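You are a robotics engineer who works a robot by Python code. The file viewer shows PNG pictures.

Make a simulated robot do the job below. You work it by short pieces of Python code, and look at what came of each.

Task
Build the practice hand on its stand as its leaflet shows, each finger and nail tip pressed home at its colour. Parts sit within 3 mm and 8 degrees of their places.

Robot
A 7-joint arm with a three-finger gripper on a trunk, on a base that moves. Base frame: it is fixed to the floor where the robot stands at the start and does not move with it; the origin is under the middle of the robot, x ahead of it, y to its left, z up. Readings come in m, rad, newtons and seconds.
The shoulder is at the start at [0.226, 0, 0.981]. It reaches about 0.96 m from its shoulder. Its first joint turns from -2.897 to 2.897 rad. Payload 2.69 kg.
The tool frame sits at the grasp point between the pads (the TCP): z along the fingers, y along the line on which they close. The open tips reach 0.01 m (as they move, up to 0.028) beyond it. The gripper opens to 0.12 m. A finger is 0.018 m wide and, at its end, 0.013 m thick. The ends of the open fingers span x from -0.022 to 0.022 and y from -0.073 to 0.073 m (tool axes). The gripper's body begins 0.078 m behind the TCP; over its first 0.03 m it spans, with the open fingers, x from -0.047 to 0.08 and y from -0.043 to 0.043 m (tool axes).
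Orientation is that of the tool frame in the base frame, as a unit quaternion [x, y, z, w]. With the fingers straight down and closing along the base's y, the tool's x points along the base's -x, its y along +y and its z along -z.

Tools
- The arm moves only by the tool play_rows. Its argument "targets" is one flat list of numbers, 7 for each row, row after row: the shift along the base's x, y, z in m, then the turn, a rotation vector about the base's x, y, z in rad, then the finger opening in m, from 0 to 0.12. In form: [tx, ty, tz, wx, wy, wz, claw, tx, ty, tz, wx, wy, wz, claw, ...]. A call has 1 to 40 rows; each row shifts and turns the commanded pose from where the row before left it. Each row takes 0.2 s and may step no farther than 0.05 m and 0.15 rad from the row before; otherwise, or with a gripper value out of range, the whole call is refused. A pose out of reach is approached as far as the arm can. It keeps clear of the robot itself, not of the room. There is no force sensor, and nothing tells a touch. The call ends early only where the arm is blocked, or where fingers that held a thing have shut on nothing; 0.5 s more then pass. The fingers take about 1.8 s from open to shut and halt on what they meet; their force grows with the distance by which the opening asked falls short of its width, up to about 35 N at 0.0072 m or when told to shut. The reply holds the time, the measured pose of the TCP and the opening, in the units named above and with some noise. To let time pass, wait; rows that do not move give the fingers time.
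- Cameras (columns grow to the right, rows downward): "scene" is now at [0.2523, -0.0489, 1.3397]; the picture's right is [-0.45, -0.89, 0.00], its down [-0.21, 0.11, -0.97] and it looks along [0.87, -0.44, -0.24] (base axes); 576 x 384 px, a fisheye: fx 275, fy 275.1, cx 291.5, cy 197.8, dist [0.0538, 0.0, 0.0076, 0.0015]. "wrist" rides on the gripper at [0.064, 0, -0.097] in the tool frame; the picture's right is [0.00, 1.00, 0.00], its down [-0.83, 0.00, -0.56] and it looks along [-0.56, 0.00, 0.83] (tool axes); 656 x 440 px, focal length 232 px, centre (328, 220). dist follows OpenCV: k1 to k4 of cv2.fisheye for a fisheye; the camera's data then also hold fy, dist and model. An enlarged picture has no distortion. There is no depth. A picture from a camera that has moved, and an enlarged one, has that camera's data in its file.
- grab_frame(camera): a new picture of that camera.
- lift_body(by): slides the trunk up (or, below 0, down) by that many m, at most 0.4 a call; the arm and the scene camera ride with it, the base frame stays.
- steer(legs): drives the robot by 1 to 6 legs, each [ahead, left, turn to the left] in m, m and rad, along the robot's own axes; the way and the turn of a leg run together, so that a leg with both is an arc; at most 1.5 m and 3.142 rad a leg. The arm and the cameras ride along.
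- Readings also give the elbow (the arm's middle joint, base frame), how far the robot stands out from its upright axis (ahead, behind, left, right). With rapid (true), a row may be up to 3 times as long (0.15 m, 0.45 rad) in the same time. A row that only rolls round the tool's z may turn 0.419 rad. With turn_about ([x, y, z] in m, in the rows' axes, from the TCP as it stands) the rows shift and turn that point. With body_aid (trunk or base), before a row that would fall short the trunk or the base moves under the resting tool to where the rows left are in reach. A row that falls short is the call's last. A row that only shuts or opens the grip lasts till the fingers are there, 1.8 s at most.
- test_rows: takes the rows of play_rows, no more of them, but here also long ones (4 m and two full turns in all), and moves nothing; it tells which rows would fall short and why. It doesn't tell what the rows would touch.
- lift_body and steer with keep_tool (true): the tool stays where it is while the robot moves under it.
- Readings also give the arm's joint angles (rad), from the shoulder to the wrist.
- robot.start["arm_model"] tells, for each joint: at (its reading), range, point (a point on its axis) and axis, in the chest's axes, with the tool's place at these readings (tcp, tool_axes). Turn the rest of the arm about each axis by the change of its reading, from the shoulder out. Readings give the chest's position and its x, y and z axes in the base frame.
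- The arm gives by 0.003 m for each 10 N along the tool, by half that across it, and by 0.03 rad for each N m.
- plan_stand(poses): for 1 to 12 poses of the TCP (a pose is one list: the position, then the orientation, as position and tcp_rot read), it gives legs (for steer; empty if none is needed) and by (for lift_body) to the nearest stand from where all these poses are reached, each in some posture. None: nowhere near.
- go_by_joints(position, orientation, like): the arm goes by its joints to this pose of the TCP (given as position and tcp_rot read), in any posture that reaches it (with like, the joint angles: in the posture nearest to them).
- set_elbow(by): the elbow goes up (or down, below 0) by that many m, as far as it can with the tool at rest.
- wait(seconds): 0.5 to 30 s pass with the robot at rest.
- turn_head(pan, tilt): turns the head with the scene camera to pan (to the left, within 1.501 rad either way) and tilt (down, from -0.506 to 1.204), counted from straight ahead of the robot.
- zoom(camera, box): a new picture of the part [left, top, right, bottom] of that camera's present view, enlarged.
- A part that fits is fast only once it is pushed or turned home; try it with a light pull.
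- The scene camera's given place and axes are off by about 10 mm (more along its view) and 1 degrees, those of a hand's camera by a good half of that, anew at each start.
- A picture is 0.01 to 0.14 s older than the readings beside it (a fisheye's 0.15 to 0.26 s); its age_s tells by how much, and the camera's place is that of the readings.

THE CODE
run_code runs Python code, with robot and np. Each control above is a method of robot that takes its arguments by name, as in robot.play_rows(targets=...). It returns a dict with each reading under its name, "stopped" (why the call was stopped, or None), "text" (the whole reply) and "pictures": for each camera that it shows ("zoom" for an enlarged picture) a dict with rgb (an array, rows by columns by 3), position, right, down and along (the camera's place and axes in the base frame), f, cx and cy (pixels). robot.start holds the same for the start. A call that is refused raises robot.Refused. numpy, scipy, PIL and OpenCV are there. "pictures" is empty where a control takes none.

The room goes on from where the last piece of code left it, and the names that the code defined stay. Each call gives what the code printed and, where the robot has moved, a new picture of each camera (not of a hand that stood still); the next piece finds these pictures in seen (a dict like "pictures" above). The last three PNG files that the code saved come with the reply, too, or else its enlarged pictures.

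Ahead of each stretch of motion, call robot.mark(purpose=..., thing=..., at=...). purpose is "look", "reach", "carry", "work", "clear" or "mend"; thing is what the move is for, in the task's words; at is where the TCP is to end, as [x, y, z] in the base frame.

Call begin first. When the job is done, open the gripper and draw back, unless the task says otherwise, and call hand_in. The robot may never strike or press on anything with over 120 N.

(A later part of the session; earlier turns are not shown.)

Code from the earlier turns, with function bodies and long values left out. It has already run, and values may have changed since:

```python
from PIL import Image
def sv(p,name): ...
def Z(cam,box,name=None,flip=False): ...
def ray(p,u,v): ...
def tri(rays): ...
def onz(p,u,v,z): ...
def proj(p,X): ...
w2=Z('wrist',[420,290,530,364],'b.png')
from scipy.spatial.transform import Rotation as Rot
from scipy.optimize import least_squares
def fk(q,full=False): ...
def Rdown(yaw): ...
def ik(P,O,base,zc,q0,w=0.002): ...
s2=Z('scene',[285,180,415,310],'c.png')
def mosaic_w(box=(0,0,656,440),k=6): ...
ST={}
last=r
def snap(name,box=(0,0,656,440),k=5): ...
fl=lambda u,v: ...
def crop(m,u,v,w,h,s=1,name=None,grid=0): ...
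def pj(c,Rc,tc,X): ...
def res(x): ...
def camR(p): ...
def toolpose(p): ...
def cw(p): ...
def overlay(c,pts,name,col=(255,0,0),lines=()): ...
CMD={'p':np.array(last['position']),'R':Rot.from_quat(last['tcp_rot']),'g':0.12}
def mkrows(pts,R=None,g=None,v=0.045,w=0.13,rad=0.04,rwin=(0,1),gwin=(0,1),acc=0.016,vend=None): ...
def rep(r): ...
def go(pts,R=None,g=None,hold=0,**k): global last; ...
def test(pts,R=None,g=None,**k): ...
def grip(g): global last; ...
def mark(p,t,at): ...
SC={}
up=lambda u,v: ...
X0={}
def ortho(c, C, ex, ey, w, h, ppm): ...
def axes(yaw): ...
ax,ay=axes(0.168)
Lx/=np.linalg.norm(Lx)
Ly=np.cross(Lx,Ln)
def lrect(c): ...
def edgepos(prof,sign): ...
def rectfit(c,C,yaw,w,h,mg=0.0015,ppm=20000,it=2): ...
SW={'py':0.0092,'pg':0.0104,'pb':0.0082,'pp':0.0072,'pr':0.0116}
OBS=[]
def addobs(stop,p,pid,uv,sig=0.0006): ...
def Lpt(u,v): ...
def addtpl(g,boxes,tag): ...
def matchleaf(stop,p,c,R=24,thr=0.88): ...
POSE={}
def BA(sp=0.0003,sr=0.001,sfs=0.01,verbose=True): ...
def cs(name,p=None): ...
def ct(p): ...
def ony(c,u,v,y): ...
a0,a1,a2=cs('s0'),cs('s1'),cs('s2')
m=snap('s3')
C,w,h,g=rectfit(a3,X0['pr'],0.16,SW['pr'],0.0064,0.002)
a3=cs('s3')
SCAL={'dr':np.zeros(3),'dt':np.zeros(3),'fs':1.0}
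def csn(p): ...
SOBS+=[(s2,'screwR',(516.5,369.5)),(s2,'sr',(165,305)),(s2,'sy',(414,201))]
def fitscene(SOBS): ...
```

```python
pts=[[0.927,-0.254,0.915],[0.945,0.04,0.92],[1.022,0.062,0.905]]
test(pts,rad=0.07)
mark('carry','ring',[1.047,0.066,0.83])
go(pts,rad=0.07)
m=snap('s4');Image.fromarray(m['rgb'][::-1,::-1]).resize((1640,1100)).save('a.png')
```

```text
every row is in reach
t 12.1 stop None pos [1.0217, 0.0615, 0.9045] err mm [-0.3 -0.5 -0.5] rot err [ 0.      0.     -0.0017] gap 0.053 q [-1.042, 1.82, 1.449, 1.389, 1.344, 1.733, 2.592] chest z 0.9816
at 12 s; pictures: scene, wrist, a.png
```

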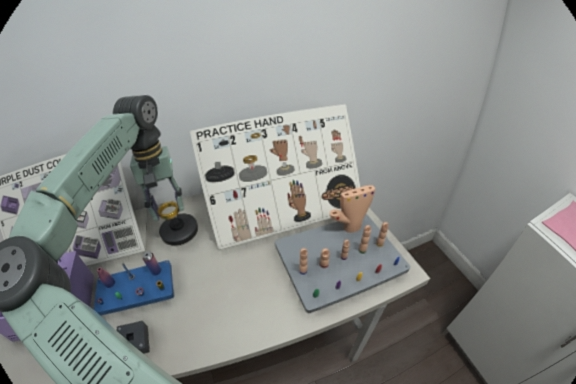

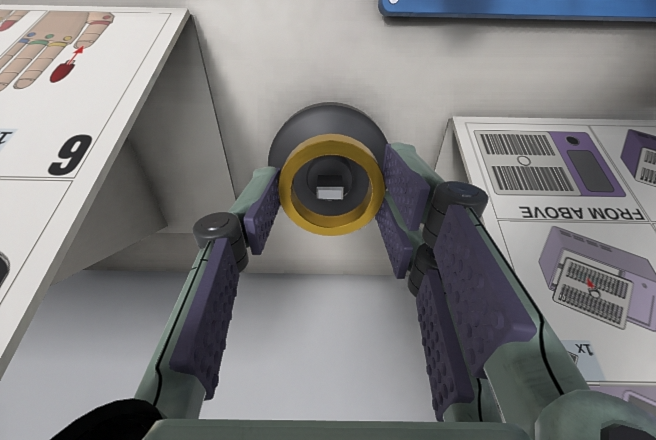

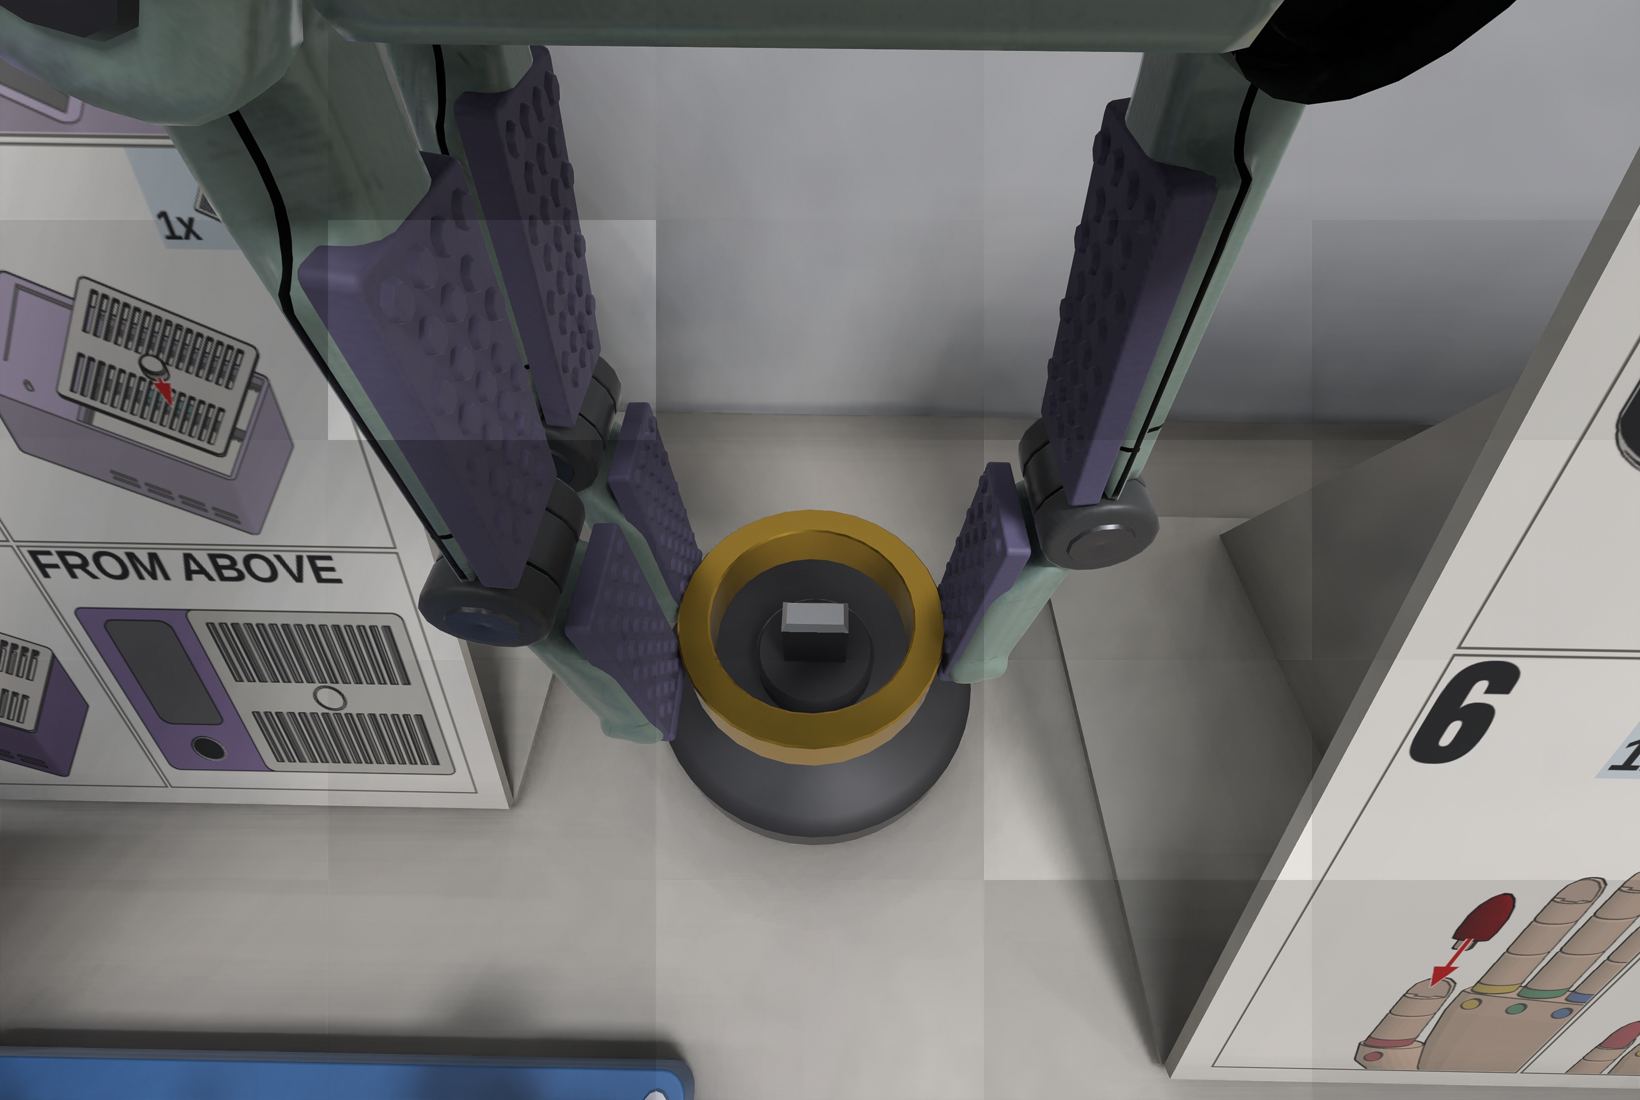

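```python
SC['lf1']=Z('scene',[188,105,288,205]);SC['lf2']=Z('scene',[265,98,365,198]);SC['lf3']=Z('scene',[205,155,305,255])
a4=cs('s4');matchleaf('s4',ST['s4'],a4)
xb=BA();a4=cs('s4')
for k in ('lf1','lf2','lf3'):
    SOBS+=[(SC[k],i,uv) for i,uv in matchleaf(k,None,csn(SC[k]),thr=0.8) if len({o[0] for o in OBS if o[1]==i})>1]
fitscene(SOBS)
Z('scene',[188,90,368,255],'a.png')
sst=csn(SC['stand']);w2c=cs('s0',w2)
X,e=tri([ray(w2c,373,329),ray(sst,258,174),ray(a4,*up(815,614))]);print(X,e)
def gam(im,g=0.55): return (255*(im/255.)**g).astype(np.uint8)
Image.fromarray(np.vstack([np.hstack([gam(ortho(c,[X[0],X[1],z],-ay,-ax,s_,s_,480/s_)) for c in (w2c,sst,a4)]) for z,s_ in ((X[2],0.04),(0.808,0.06),(0.796,0.12))])).save('b.png')
```

```text
s4 few 0
mount [ 0.007  -0.0049 -0.0066  0.0545 -0.0013 -0.086 ] fs 0.9981776016522692 
 sd [0.0016 0.0014 0.0012 0.0005 0.0002 0.0006] 0.0031480170683792414 rms 0.20788144031362474 pad 1.1490426856828195 [ 0.0065 -0.0002  0.0084  0.0129  0.009   0.0085 -0.0361  0.0612]
s0 [ 0.05  0.05  0.01  0.19 -0.2   0.14]
s1 [-0.13 -0.1   0.04  0.05 -0.14 -0.01]
s2 [ 0.23 -0.22 -0.26 -0.15  0.09 -0.34]
s3 [-0.14  0.27  0.19 -0.42  0.01  0.48]
lf1 leaflet matches 18 of 27
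lf2 leaflet matches 48 of 84
lf3 leaflet matches 47 of 49
scene [ 0.0133 -0.0023  0.0118 -0.0126 -0.0009  0.0103  0.9976] 0.8590910321332383
[1.0491 0.0666 0.8332] [np.float64(0.0002656361572903673), np.float64(0.0004001422663086683), np.float64(0.0006411335963495085)]
at 12 s; pictures: a.png, b.png
```

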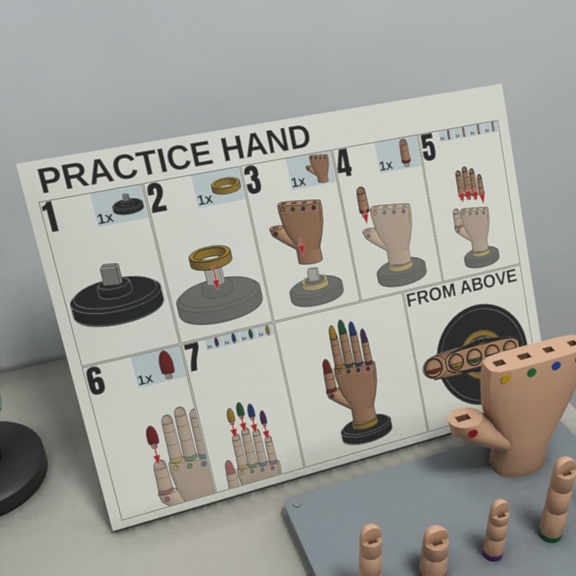

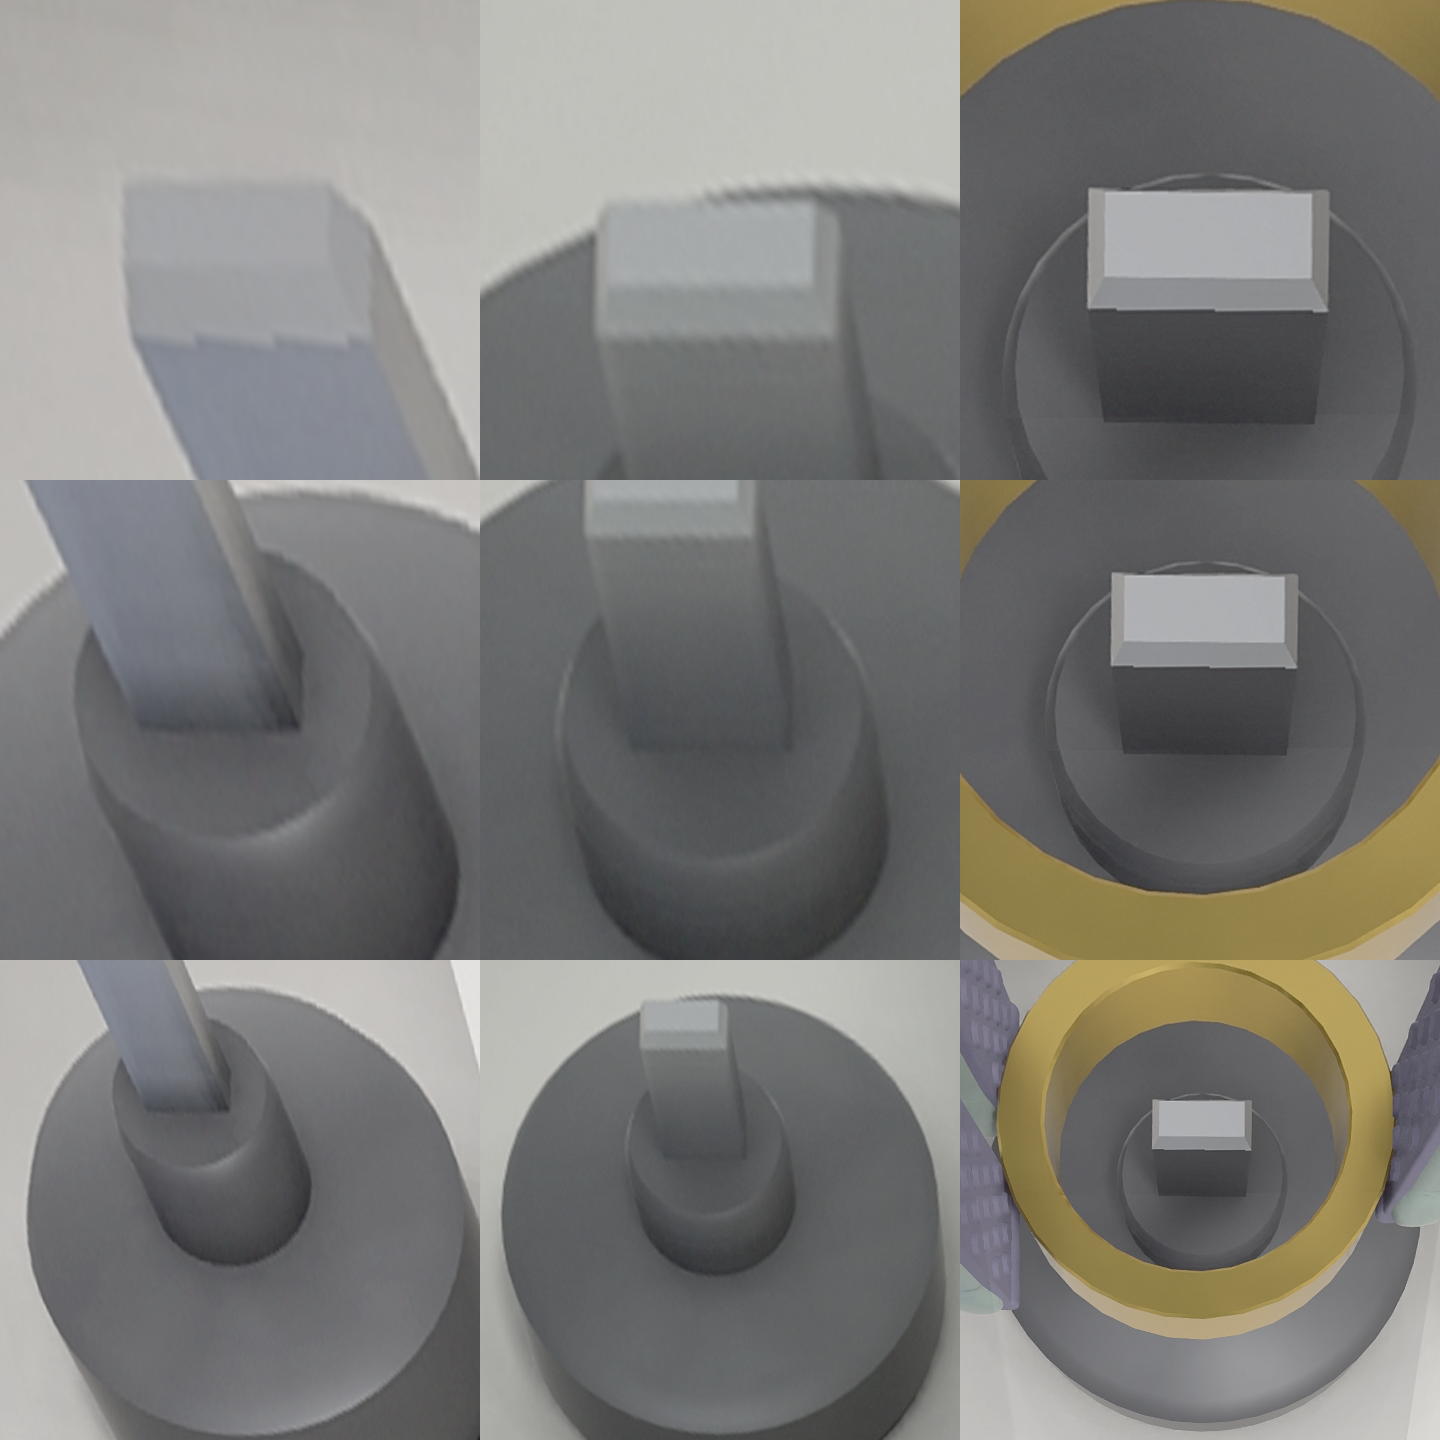

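```python
sr4=csn(Z('scene',[145,195,205,255]))
a2=cs('s2')
t4,R4=a4['T'];print(t4,Rot.from_matrix(R4@CMD['R'].as_matrix().T).as_rotvec())
Cr=t4+R4@[0,0,0.019]
Image.fromarray(np.hstack([ortho(sr4,Cr,-ay,-ax,0.07,0.07,8000),ortho(a4,Cr,-ay,-ax,0.07,0.07,8000),ortho(a2,[0.9272,-0.254,0.8035],-ay,-ax,0.07,0.07,8000)])).save('a.png')
```

```text
[1.0212 0.0616 0.9034] [ 0.     -0.0021 -0.0014]
at 12 s; pictures: a.png
```

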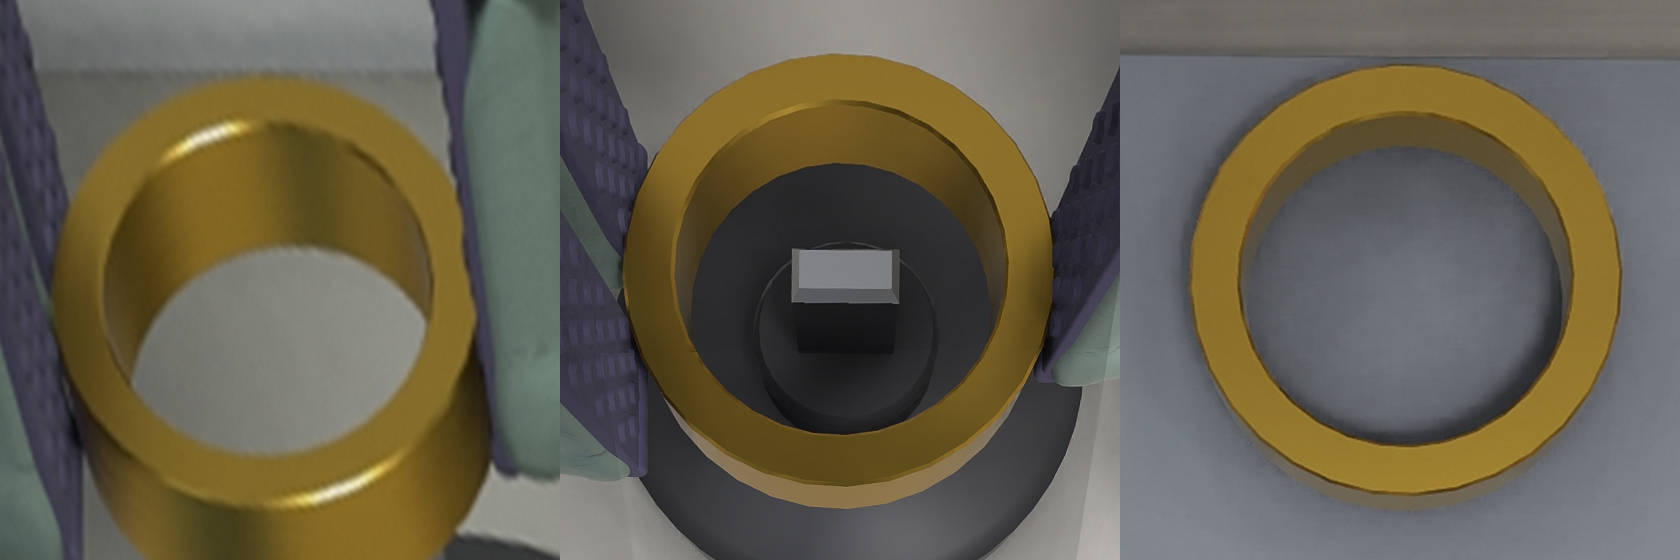

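```python
go([[1.0487,0.066,0.885],[1.0487,0.066,0.845]],rad=0.015)
m=snap('s5');a5=cs('s5');t5,R5=a5['T'];print(t5)
sr5=csn(Z('scene',[150,198,208,256],'b.png'))
Image.fromarray(np.hstack([gam(ortho(a5,[1.0495,0.066,z],-ay,-ax,0.07,0.07,8000)) for z in (0.8332,t5[2]-0.019,0.809)])).save('a.png')
```

```text
t 13.3 stop None pos [1.0501, 0.0663, 0.8453] err mm [1.4 0.3 0.3] rot err [ 0.      0.     -0.0017] gap 0.053 q [-0.983, 1.742, 1.522, 1.319, 1.417, 1.658, 2.625] chest z 0.9816
[1.0487 0.0659 0.8443]
at 13 s; pictures: scene, wrist, b.png, a.png
```

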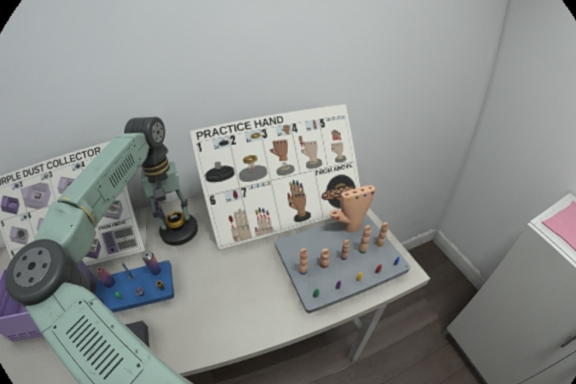

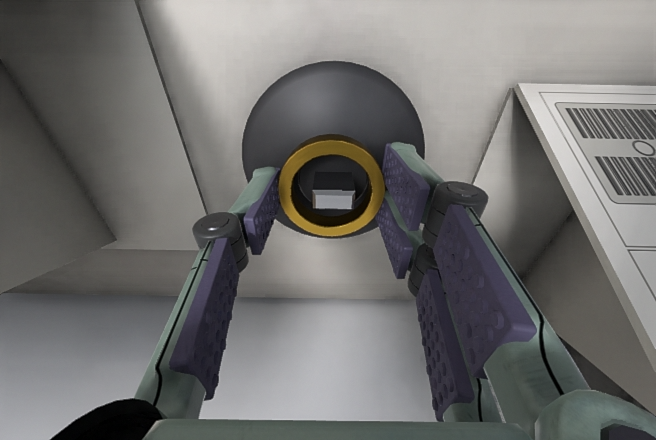

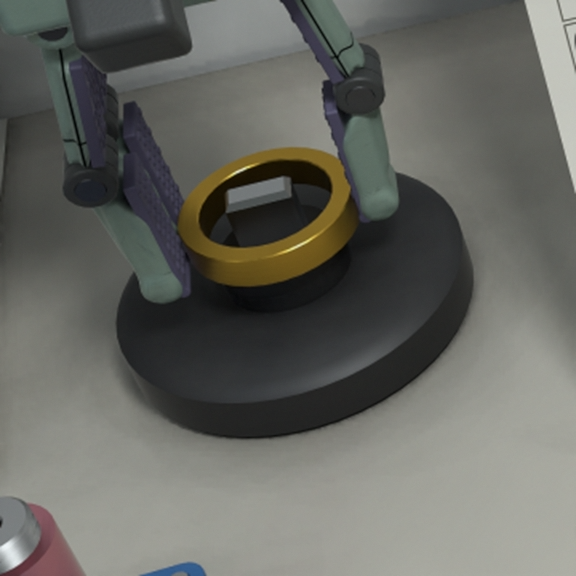

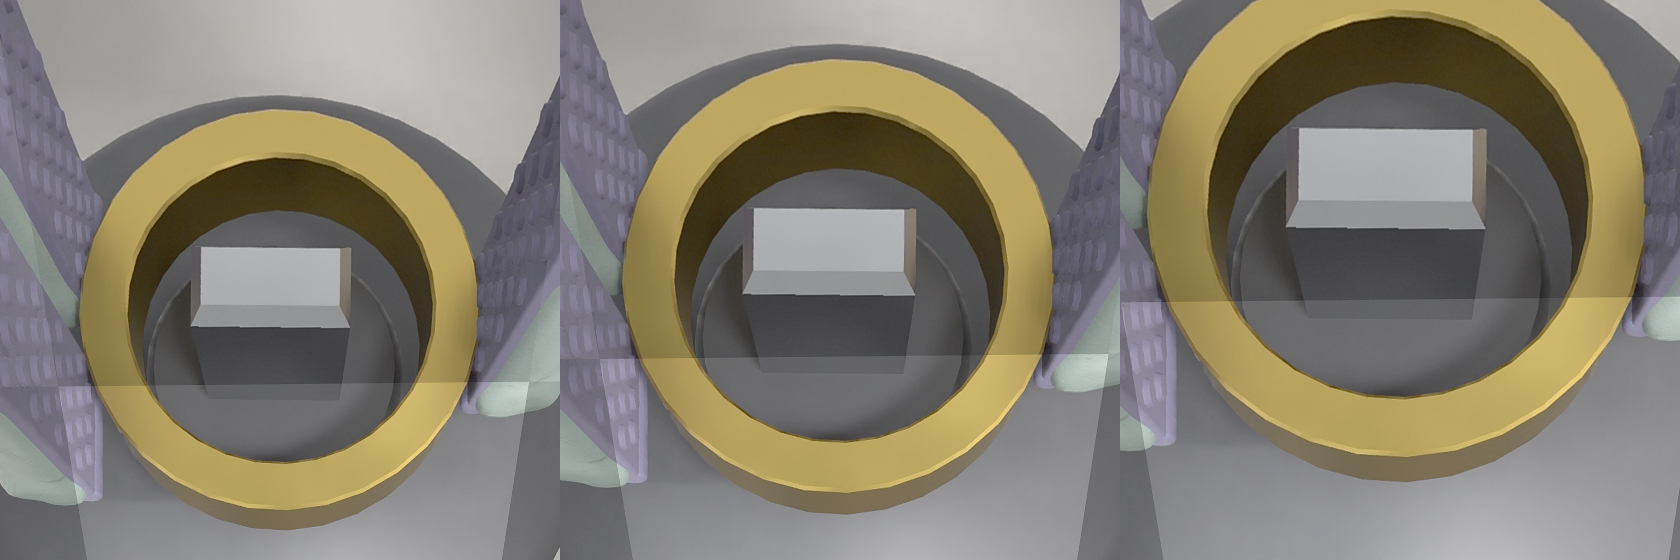

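```python
p=CMD['p']+0.001*ay-0.0002*ax
mark('carry','ring',[p[0],p[1],0.8255])
go([[p[0],p[1],0.8425],[p[0],p[1],0.8255]],rad=0.002,v=0.006,acc=0.004)
m=snap('s6',(197,40,459,304));a6=cs('s6');t6,R6=a6['T'];print(t6)
sr6=csn(Z('scene',[150,198,208,256],'b.png'))
Image.fromarray(np.hstack([gam(ortho(a6,[1.0495,0.066,z],-ay,-ax,0.07,0.07,8000)) for z in (0.8332,t6[2]-0.019)])).save('a.png')
```

```text
t 14.5 stop None pos [1.05, 0.0673, 0.8297] err mm [1.7 0.3 4.2] rot err [ 0.0002 -0.002  -0.0017] gap 0.053 q [-0.988, 1.719, 1.538, 1.332, 1.435, 1.637, 2.621] chest z 0.9819
[1.0483 0.0663 0.8291]
at 15 s; pictures: scene, wrist, b.png, a.png
```

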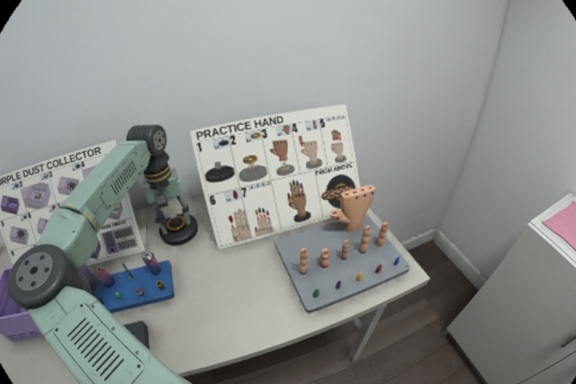

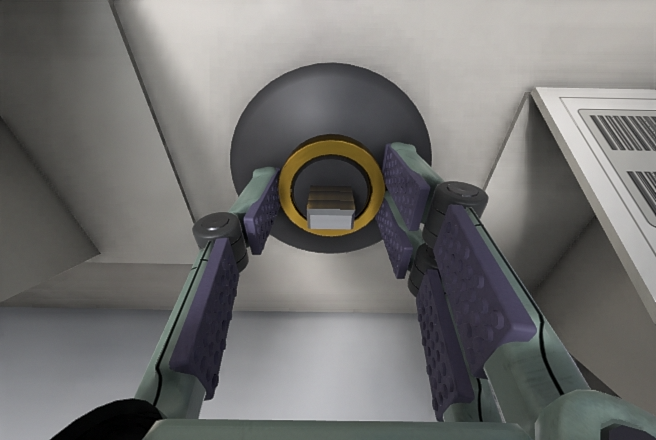

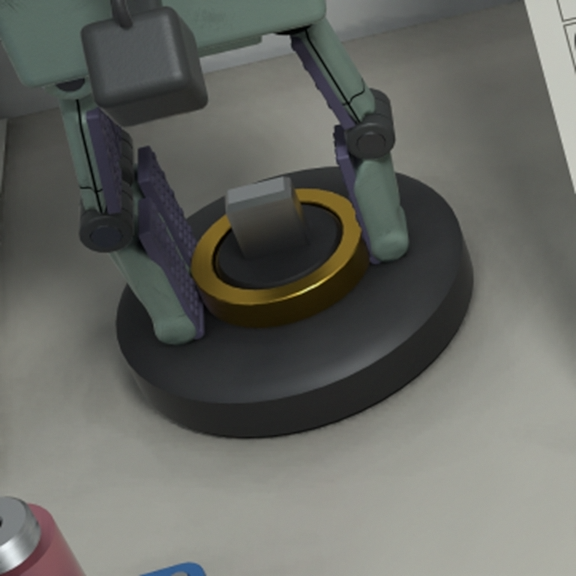

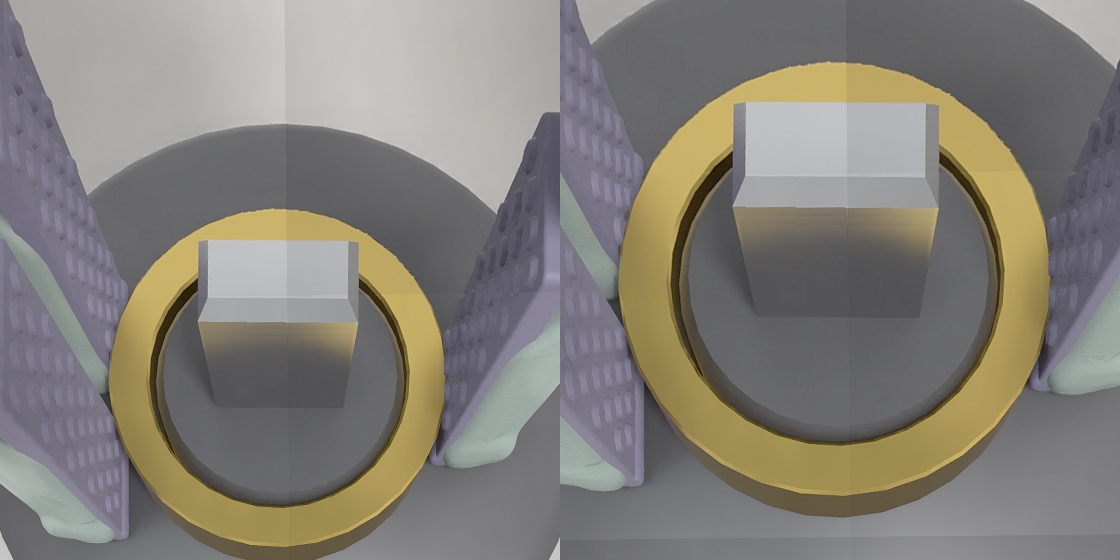

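```python
def dz(d,**k):
    k.setdefault('v',0.004);k.setdefault('acc',0.004)
    return go([CMD['p']+[0,0,d]],**k)
mark('work','ring',CMD['p']+[0,0,0.004])
dz(-0.002);b1=Z('wrist',[262.4,140,393.6,228])
dz(0.008);b2=Z('wrist',[262.4,140,393.6,228])
Image.fromarray(np.hstack([b1['rgb'][::-1,::-1],b2['rgb'][::-1,::-1]])).save('a.png')
Z('scene',[150,198,208,256],'b.png')
print(toolpose(b1)[0],toolpose(b2)[0])
```

```text
t 14.9 stop None pos [1.05, 0.0673, 0.8297] err mm [1.7 0.3 6.2] rot err [ 0.0002 -0.002  -0.0017] gap 0.053 q [-0.988, 1.719, 1.538, 1.332, 1.435, 1.637, 2.621] chest z 0.9819
t 15.9 stop None pos [1.0484, 0.068, 0.8313] err mm [ 0.1  1.  -0.2] rot err [ 0.      0.     -0.0017] gap 0.053 q [-0.99, 1.724, 1.536, 1.332, 1.431, 1.641, 2.621] chest z 0.9816
[1.0483 0.0663 0.8291] [1.0469 0.0672 0.8319]
at 16 s; pictures: scene, wrist, a.png, b.png
```

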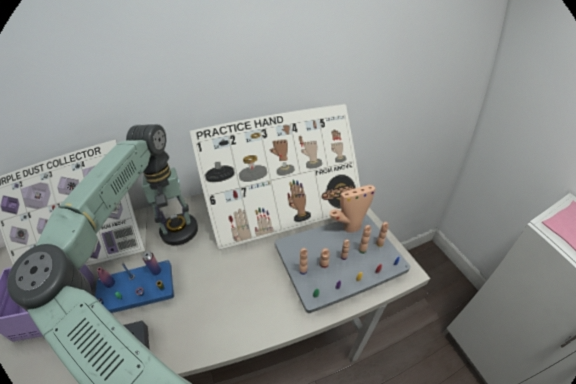

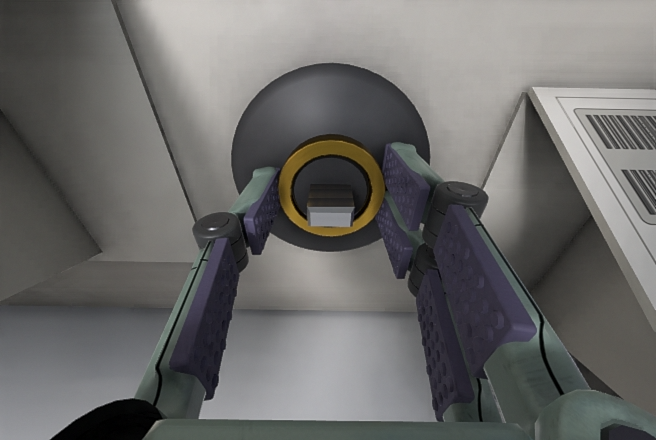

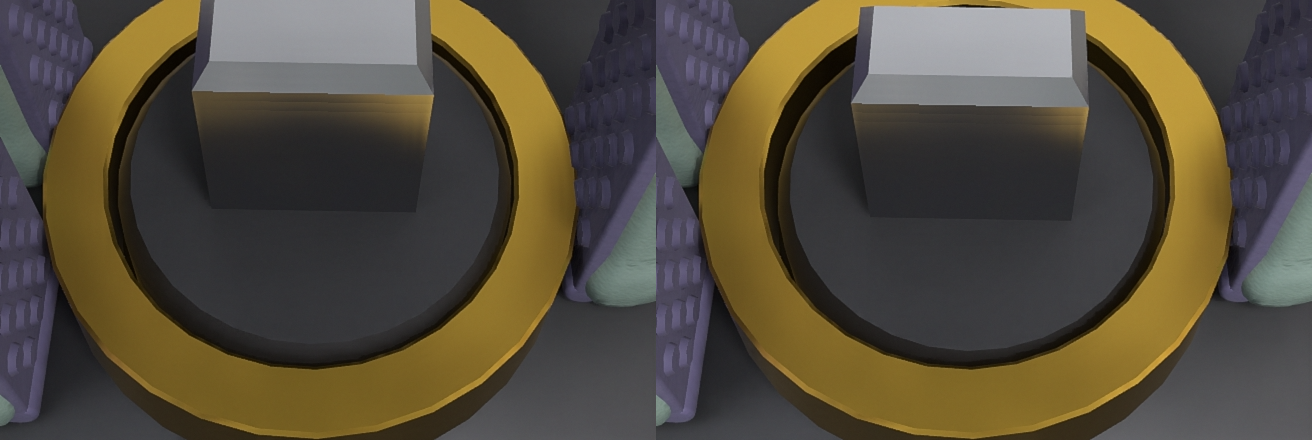

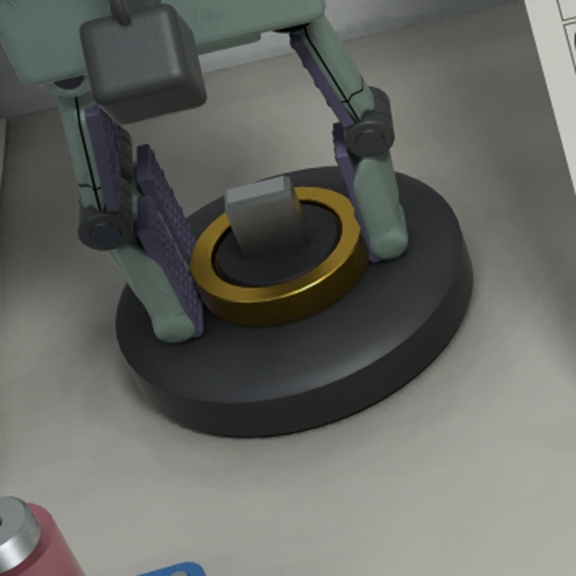

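```python
p=CMD['p']-0.0004*ay
mark('work','ring',[p[0],p[1],0.829])
go([[p[0],p[1],0.849]],v=0.008,acc=0.006)
go([[p[0],p[1],0.820]],v=0.007,acc=0.005,hold=2);b1=Z('wrist',[262.4,150,393.6,238])
go([[p[0],p[1],0.831]],v=0.004,acc=0.004,hold=1);b2=Z('wrist',[262.4,150,393.6,238])
Image.fromarray(np.hstack([b1['rgb'][::-1,::-1],b2['rgb'][::-1,::-1]])).save('a.png')
print(toolpose(b1)[0],toolpose(b2)[0])
```

```text
t 17.0 stop None pos [1.0489, 0.0663, 0.8505] err mm [ 0.5 -0.3  1.5] rot err [ 0.      0.     -0.0017] gap 0.053 q [-0.986, 1.747, 1.518, 1.319, 1.414, 1.663, 2.627] chest z 0.9816
t 18.7 stop None pos [1.0488, 0.0674, 0.83] err mm [ 0.4  0.8 10. ] rot err [ 0.0002 -0.002  -0.0017] gap 0.053 q [-0.99, 1.719, 1.539, 1.335, 1.435, 1.635, 2.62] chest z 0.9807
t 20.0 stop None pos [1.0488, 0.0652, 0.8316] err mm [ 0.4 -1.4  0.6] rot err [ 0.      0.     -0.0017] gap 0.053 q [-0.988, 1.723, 1.536, 1.335, 1.431, 1.639, 2.62] chest z 0.9798
[1.0473 0.0655 0.8293] [1.0487 0.0654 0.8299]
at 20 s; pictures: scene, wrist, a.png
```

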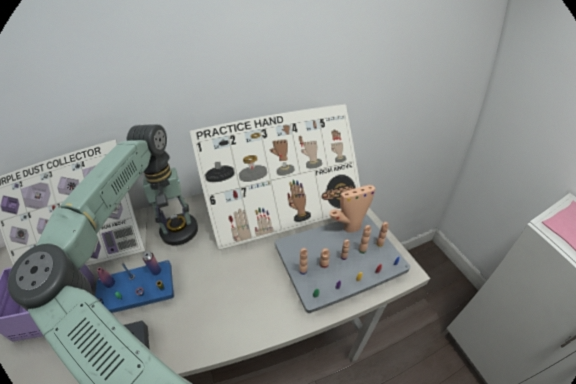

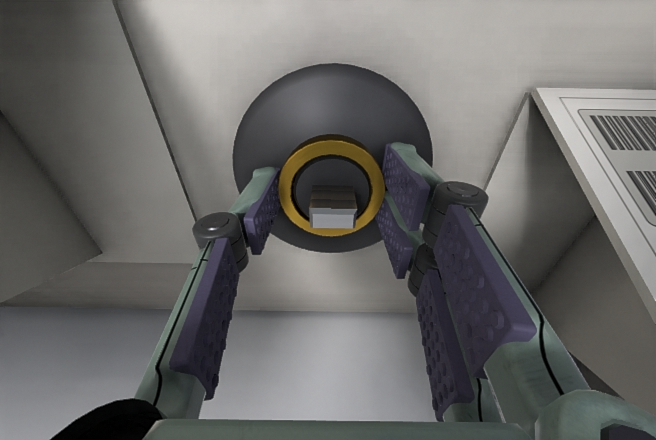

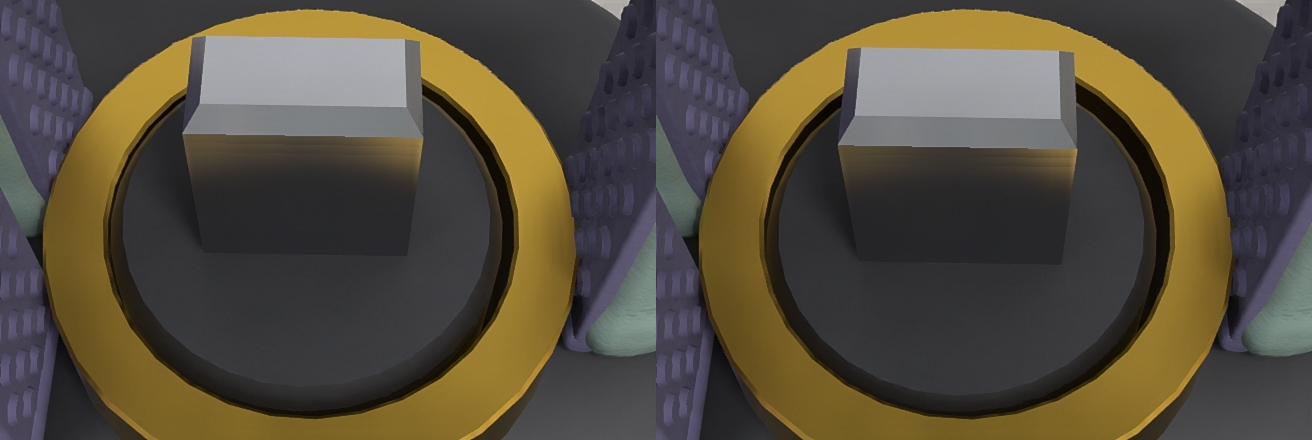

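```python
p=CMD['p']+0.0003*ay
mark('carry','ring',[p[0],p[1],0.829])
go([[p[0],p[1],0.829]])
mark('clear','ring',[p[0],p[1],0.90])
grip(0.066)
YT=0.159
mark('reach','palm',[0.9478,-0.3955,0.92])
rows1,p1,R1,g1=mkrows([[p[0],p[1],0.90],[0.94,0.03,0.98],[0.92,-0.33,1.01],[0.9478,-0.3955,0.98]],Rdown(YT+np.pi/2),0.045,rad=0.06,rwin=(0.25,0.97),gwin=(0.2,1))
print(robot.test_rows(targets=rows1)['text'])
go([[p[0],p[1],0.90],[0.94,0.03,0.98],[0.92,-0.33,1.01],[0.9478,-0.3955,0.98]],Rdown(YT+np.pi/2),0.045,rad=0.06,rwin=(0.25,0.97),gwin=(0.2,1))
m=snap('s7');Image.fromarray(m['rgb'][::-1,::-1]).resize((1640,1100)).save('a.png')
SC['stand2']=Z('scene',[150,198,208,256],'b.png')
```

```text
t 20.3 stop None pos [1.0482, 0.0664, 0.8295] err mm [-0.2 -0.5  0.5] rot err [ 0.      0.     -0.0017] gap 0.053 q [-0.99, 1.721, 1.538, 1.335, 1.431, 1.637, 2.618] chest z 0.9799
t 21.2 stop None pos [1.0488, 0.0663, 0.8284] err mm [ 0.4 -0.6 -0.6] rot err [ 0.      0.     -0.0017] gap 0.0659 q [-0.99, 1.719, 1.539, 1.333, 1.433, 1.635, 2.62] chest z 0.9798
every row is in reach
t 25.8 stop None pos [0.9476, -0.3958, 0.979] err mm [-0.2 -0.3 -1. ] rot err [0.0013 0.0015 0.0024] gap 0.0452 q [-0.246, 2.03, 1.475, 1.407, 1.126, 1.73, 0.19] chest z 0.981
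at 26 s; pictures: scene, wrist, a.png, b.png
```

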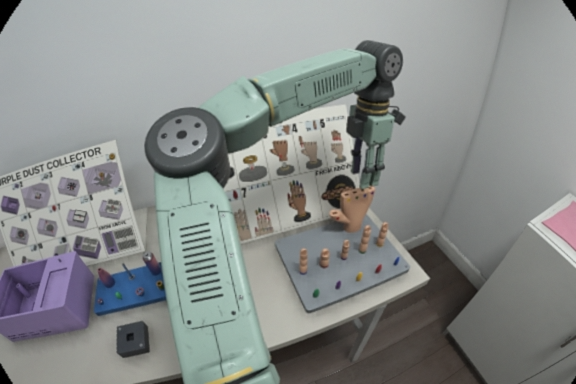

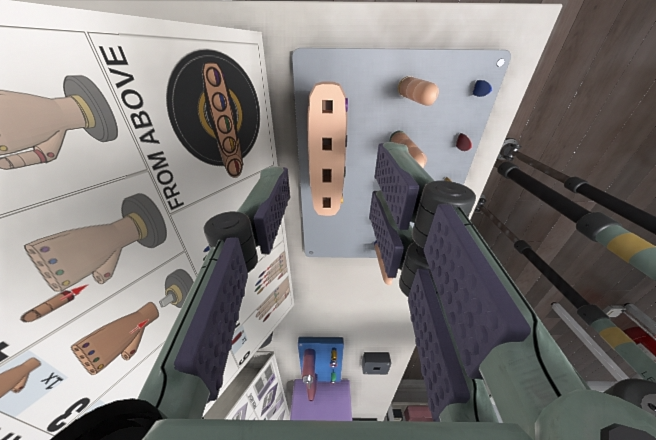

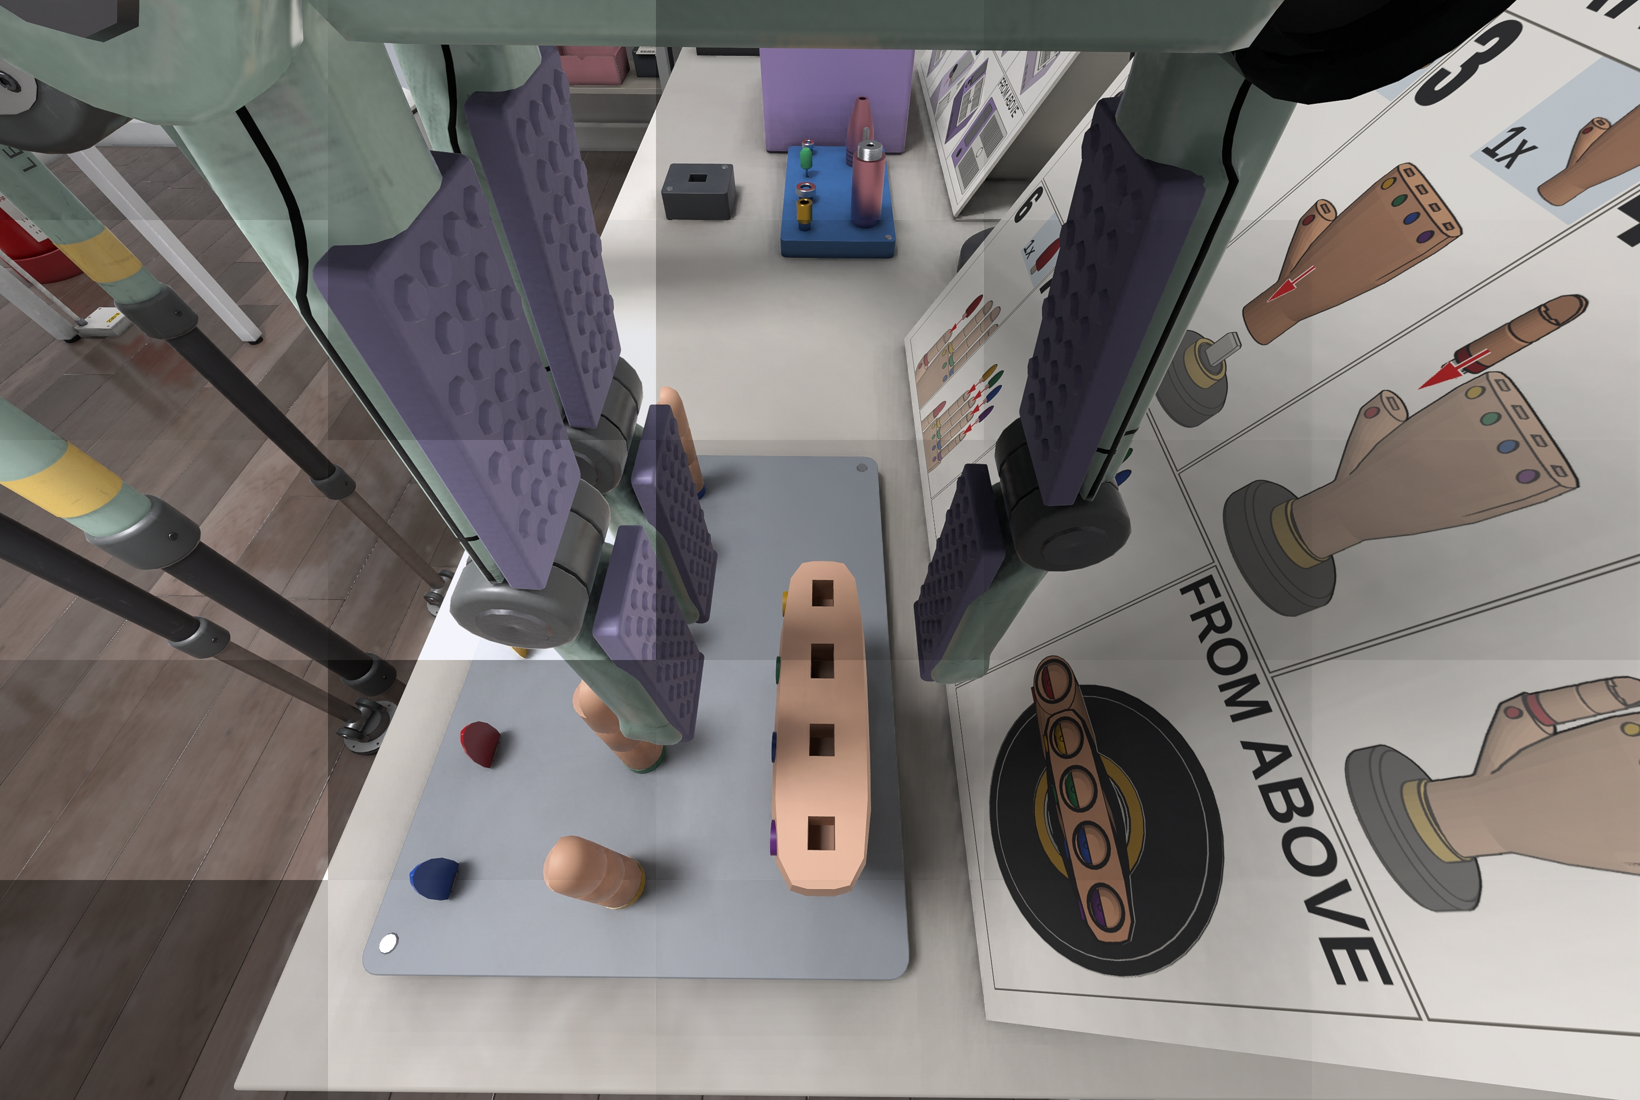

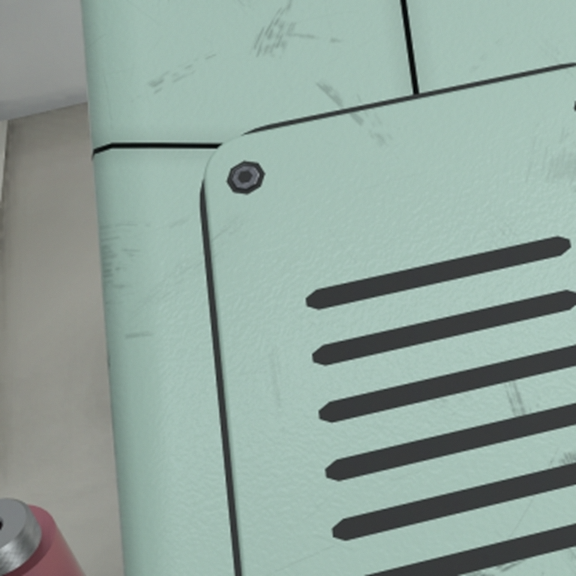

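```python
a7=cs('s7');matchleaf('s7',ST['s7'],a7)
for k in ('py','pg','pb','pp'):
    C,w,h,g=rectfit(a7,X0[k],YT,SW[k],0.0064,0.0025);print(k,C,round(w*1e3,2),round(h*1e3,2),round(g,1));addobs('s7',ST['s7'],k,proj(a7,C),0.0004)
addobs('s7',ST['s7'],'screwR',up(388.5,943.5),0.001);addobs('s7',ST['s7'],'screwL',up(862,467.5),0.001)
xb=BA(sp=0.0007);fitscene(SOBS)
for k in ('py','pg','pb','pp','pr','screwL','screwR'):print(k,X0[k])
for k in POSE:print(k,POSE[k][0],ST[k].get('tcp'),fk(ST[k]['q'])[0]+[0.3748,-0.12,0.9817] if 'q' in ST[k] else '')
PC=np.mean([X0[k] for k in ('py','pg','pb','pp')],0);d=X0['py']-X0['pp'];YP=np.arctan2(-d[0],d[1]);print(PC,YP)
ax,ay=axes(YP)
a0,a1,a2,a3,a7=[cs(k) for k in ('s0','s1','s2','s3','s7')]
def cross(im,col=(0,255,255)):
    im=im.copy();H,W=im.shape[:2];im[H//2,::3]=col;im[::3,W//2]=col;return im
Image.fromarray(np.hstack([cross(ortho(c,[PC[0],PC[1],0.7915],-ay,-ax,0.07,0.07,6000)) for c in (a0,a1,a2,csn(SC['palm']))])).save('a.png')
Image.fromarray(ortho(a7,Lpt(740*1.5,495*1.5),Lx,Ly,0.13,0.11,9000)).save('b.png')
```

```text
s7 leaflet matches 31 of 55
py [ 0.9433 -0.3621  0.9128] 9.34 6.53 15.4
pg [ 0.9468 -0.384   0.9129] 10.61 6.51 14.5
pb [ 0.9504 -0.4059  0.9128] 8.38 6.52 14.7
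pp [ 0.9539 -0.4279  0.9129] 7.37 6.53 25.5
mount [ 0.0067 -0.0073 -0.0069  0.0548 -0.0013 -0.0859] fs 0.9998471265205979 
 sd [0.001  0.0011 0.0012 0.0004 0.0002 0.0005] 0.001987974276171827 rms 0.23066511065487366 pad 1.3049234100853524 [ 0.0066 -0.0001  0.0084  0.0129  0.0089  0.0085 -0.0361  0.0612]
s0 [ 0.08  0.06 -0.08  0.11  0.   -0.01]
s1 [-0.48 -0.12  0.23  0.13 -0.22  0.06]
s2 [ 0.37 -0.25  0.18  0.01 -0.19 -0.22]
s3 [ 0.39  0.38  0.5  -0.82  0.35  0.54]
s7 [-0.37 -0.06 -0.96  0.25  0.23 -0.05]
scene [ 0.0151 -0.0022  0.0122 -0.0126 -0.0017  0.0116  0.9987] 0.8315836365681456
py [ 0.943  -0.3627  0.9132]
pg [ 0.9465 -0.3844  0.9132]
pb [ 0.95   -0.4062  0.9132]
pp [ 0.9535 -0.4279  0.9132]
pr [ 0.9387 -0.336   0.865 ]
screwL [ 0.9416 -0.1984  0.7933]
screwR [ 0.7927 -0.4762  0.7934]
s0 [ 0.4609 -0.3604  1.083 ] None 
s1 [ 0.7098 -0.4805  1.083 ] [ 0.7103 -0.4804  1.0828] [ 0.711  -0.4803  1.084 ]
s2 [ 0.9141 -0.2539  0.9593] [ 0.915  -0.2536  0.96  ] [ 0.915  -0.2533  0.9607]
s3 [ 0.9267 -0.254   0.8228] [ 0.9272 -0.254   0.8243] [ 0.9275 -0.2538  0.8238]
s7 [ 0.946  -0.3968  0.9796] [ 0.9476 -0.3958  0.979 ] [ 0.946  -0.3961  0.9803]
[ 0.9482 -0.3953  0.9132] 0.1600267397120152
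at 26 s; pictures: a.png, b.png
```

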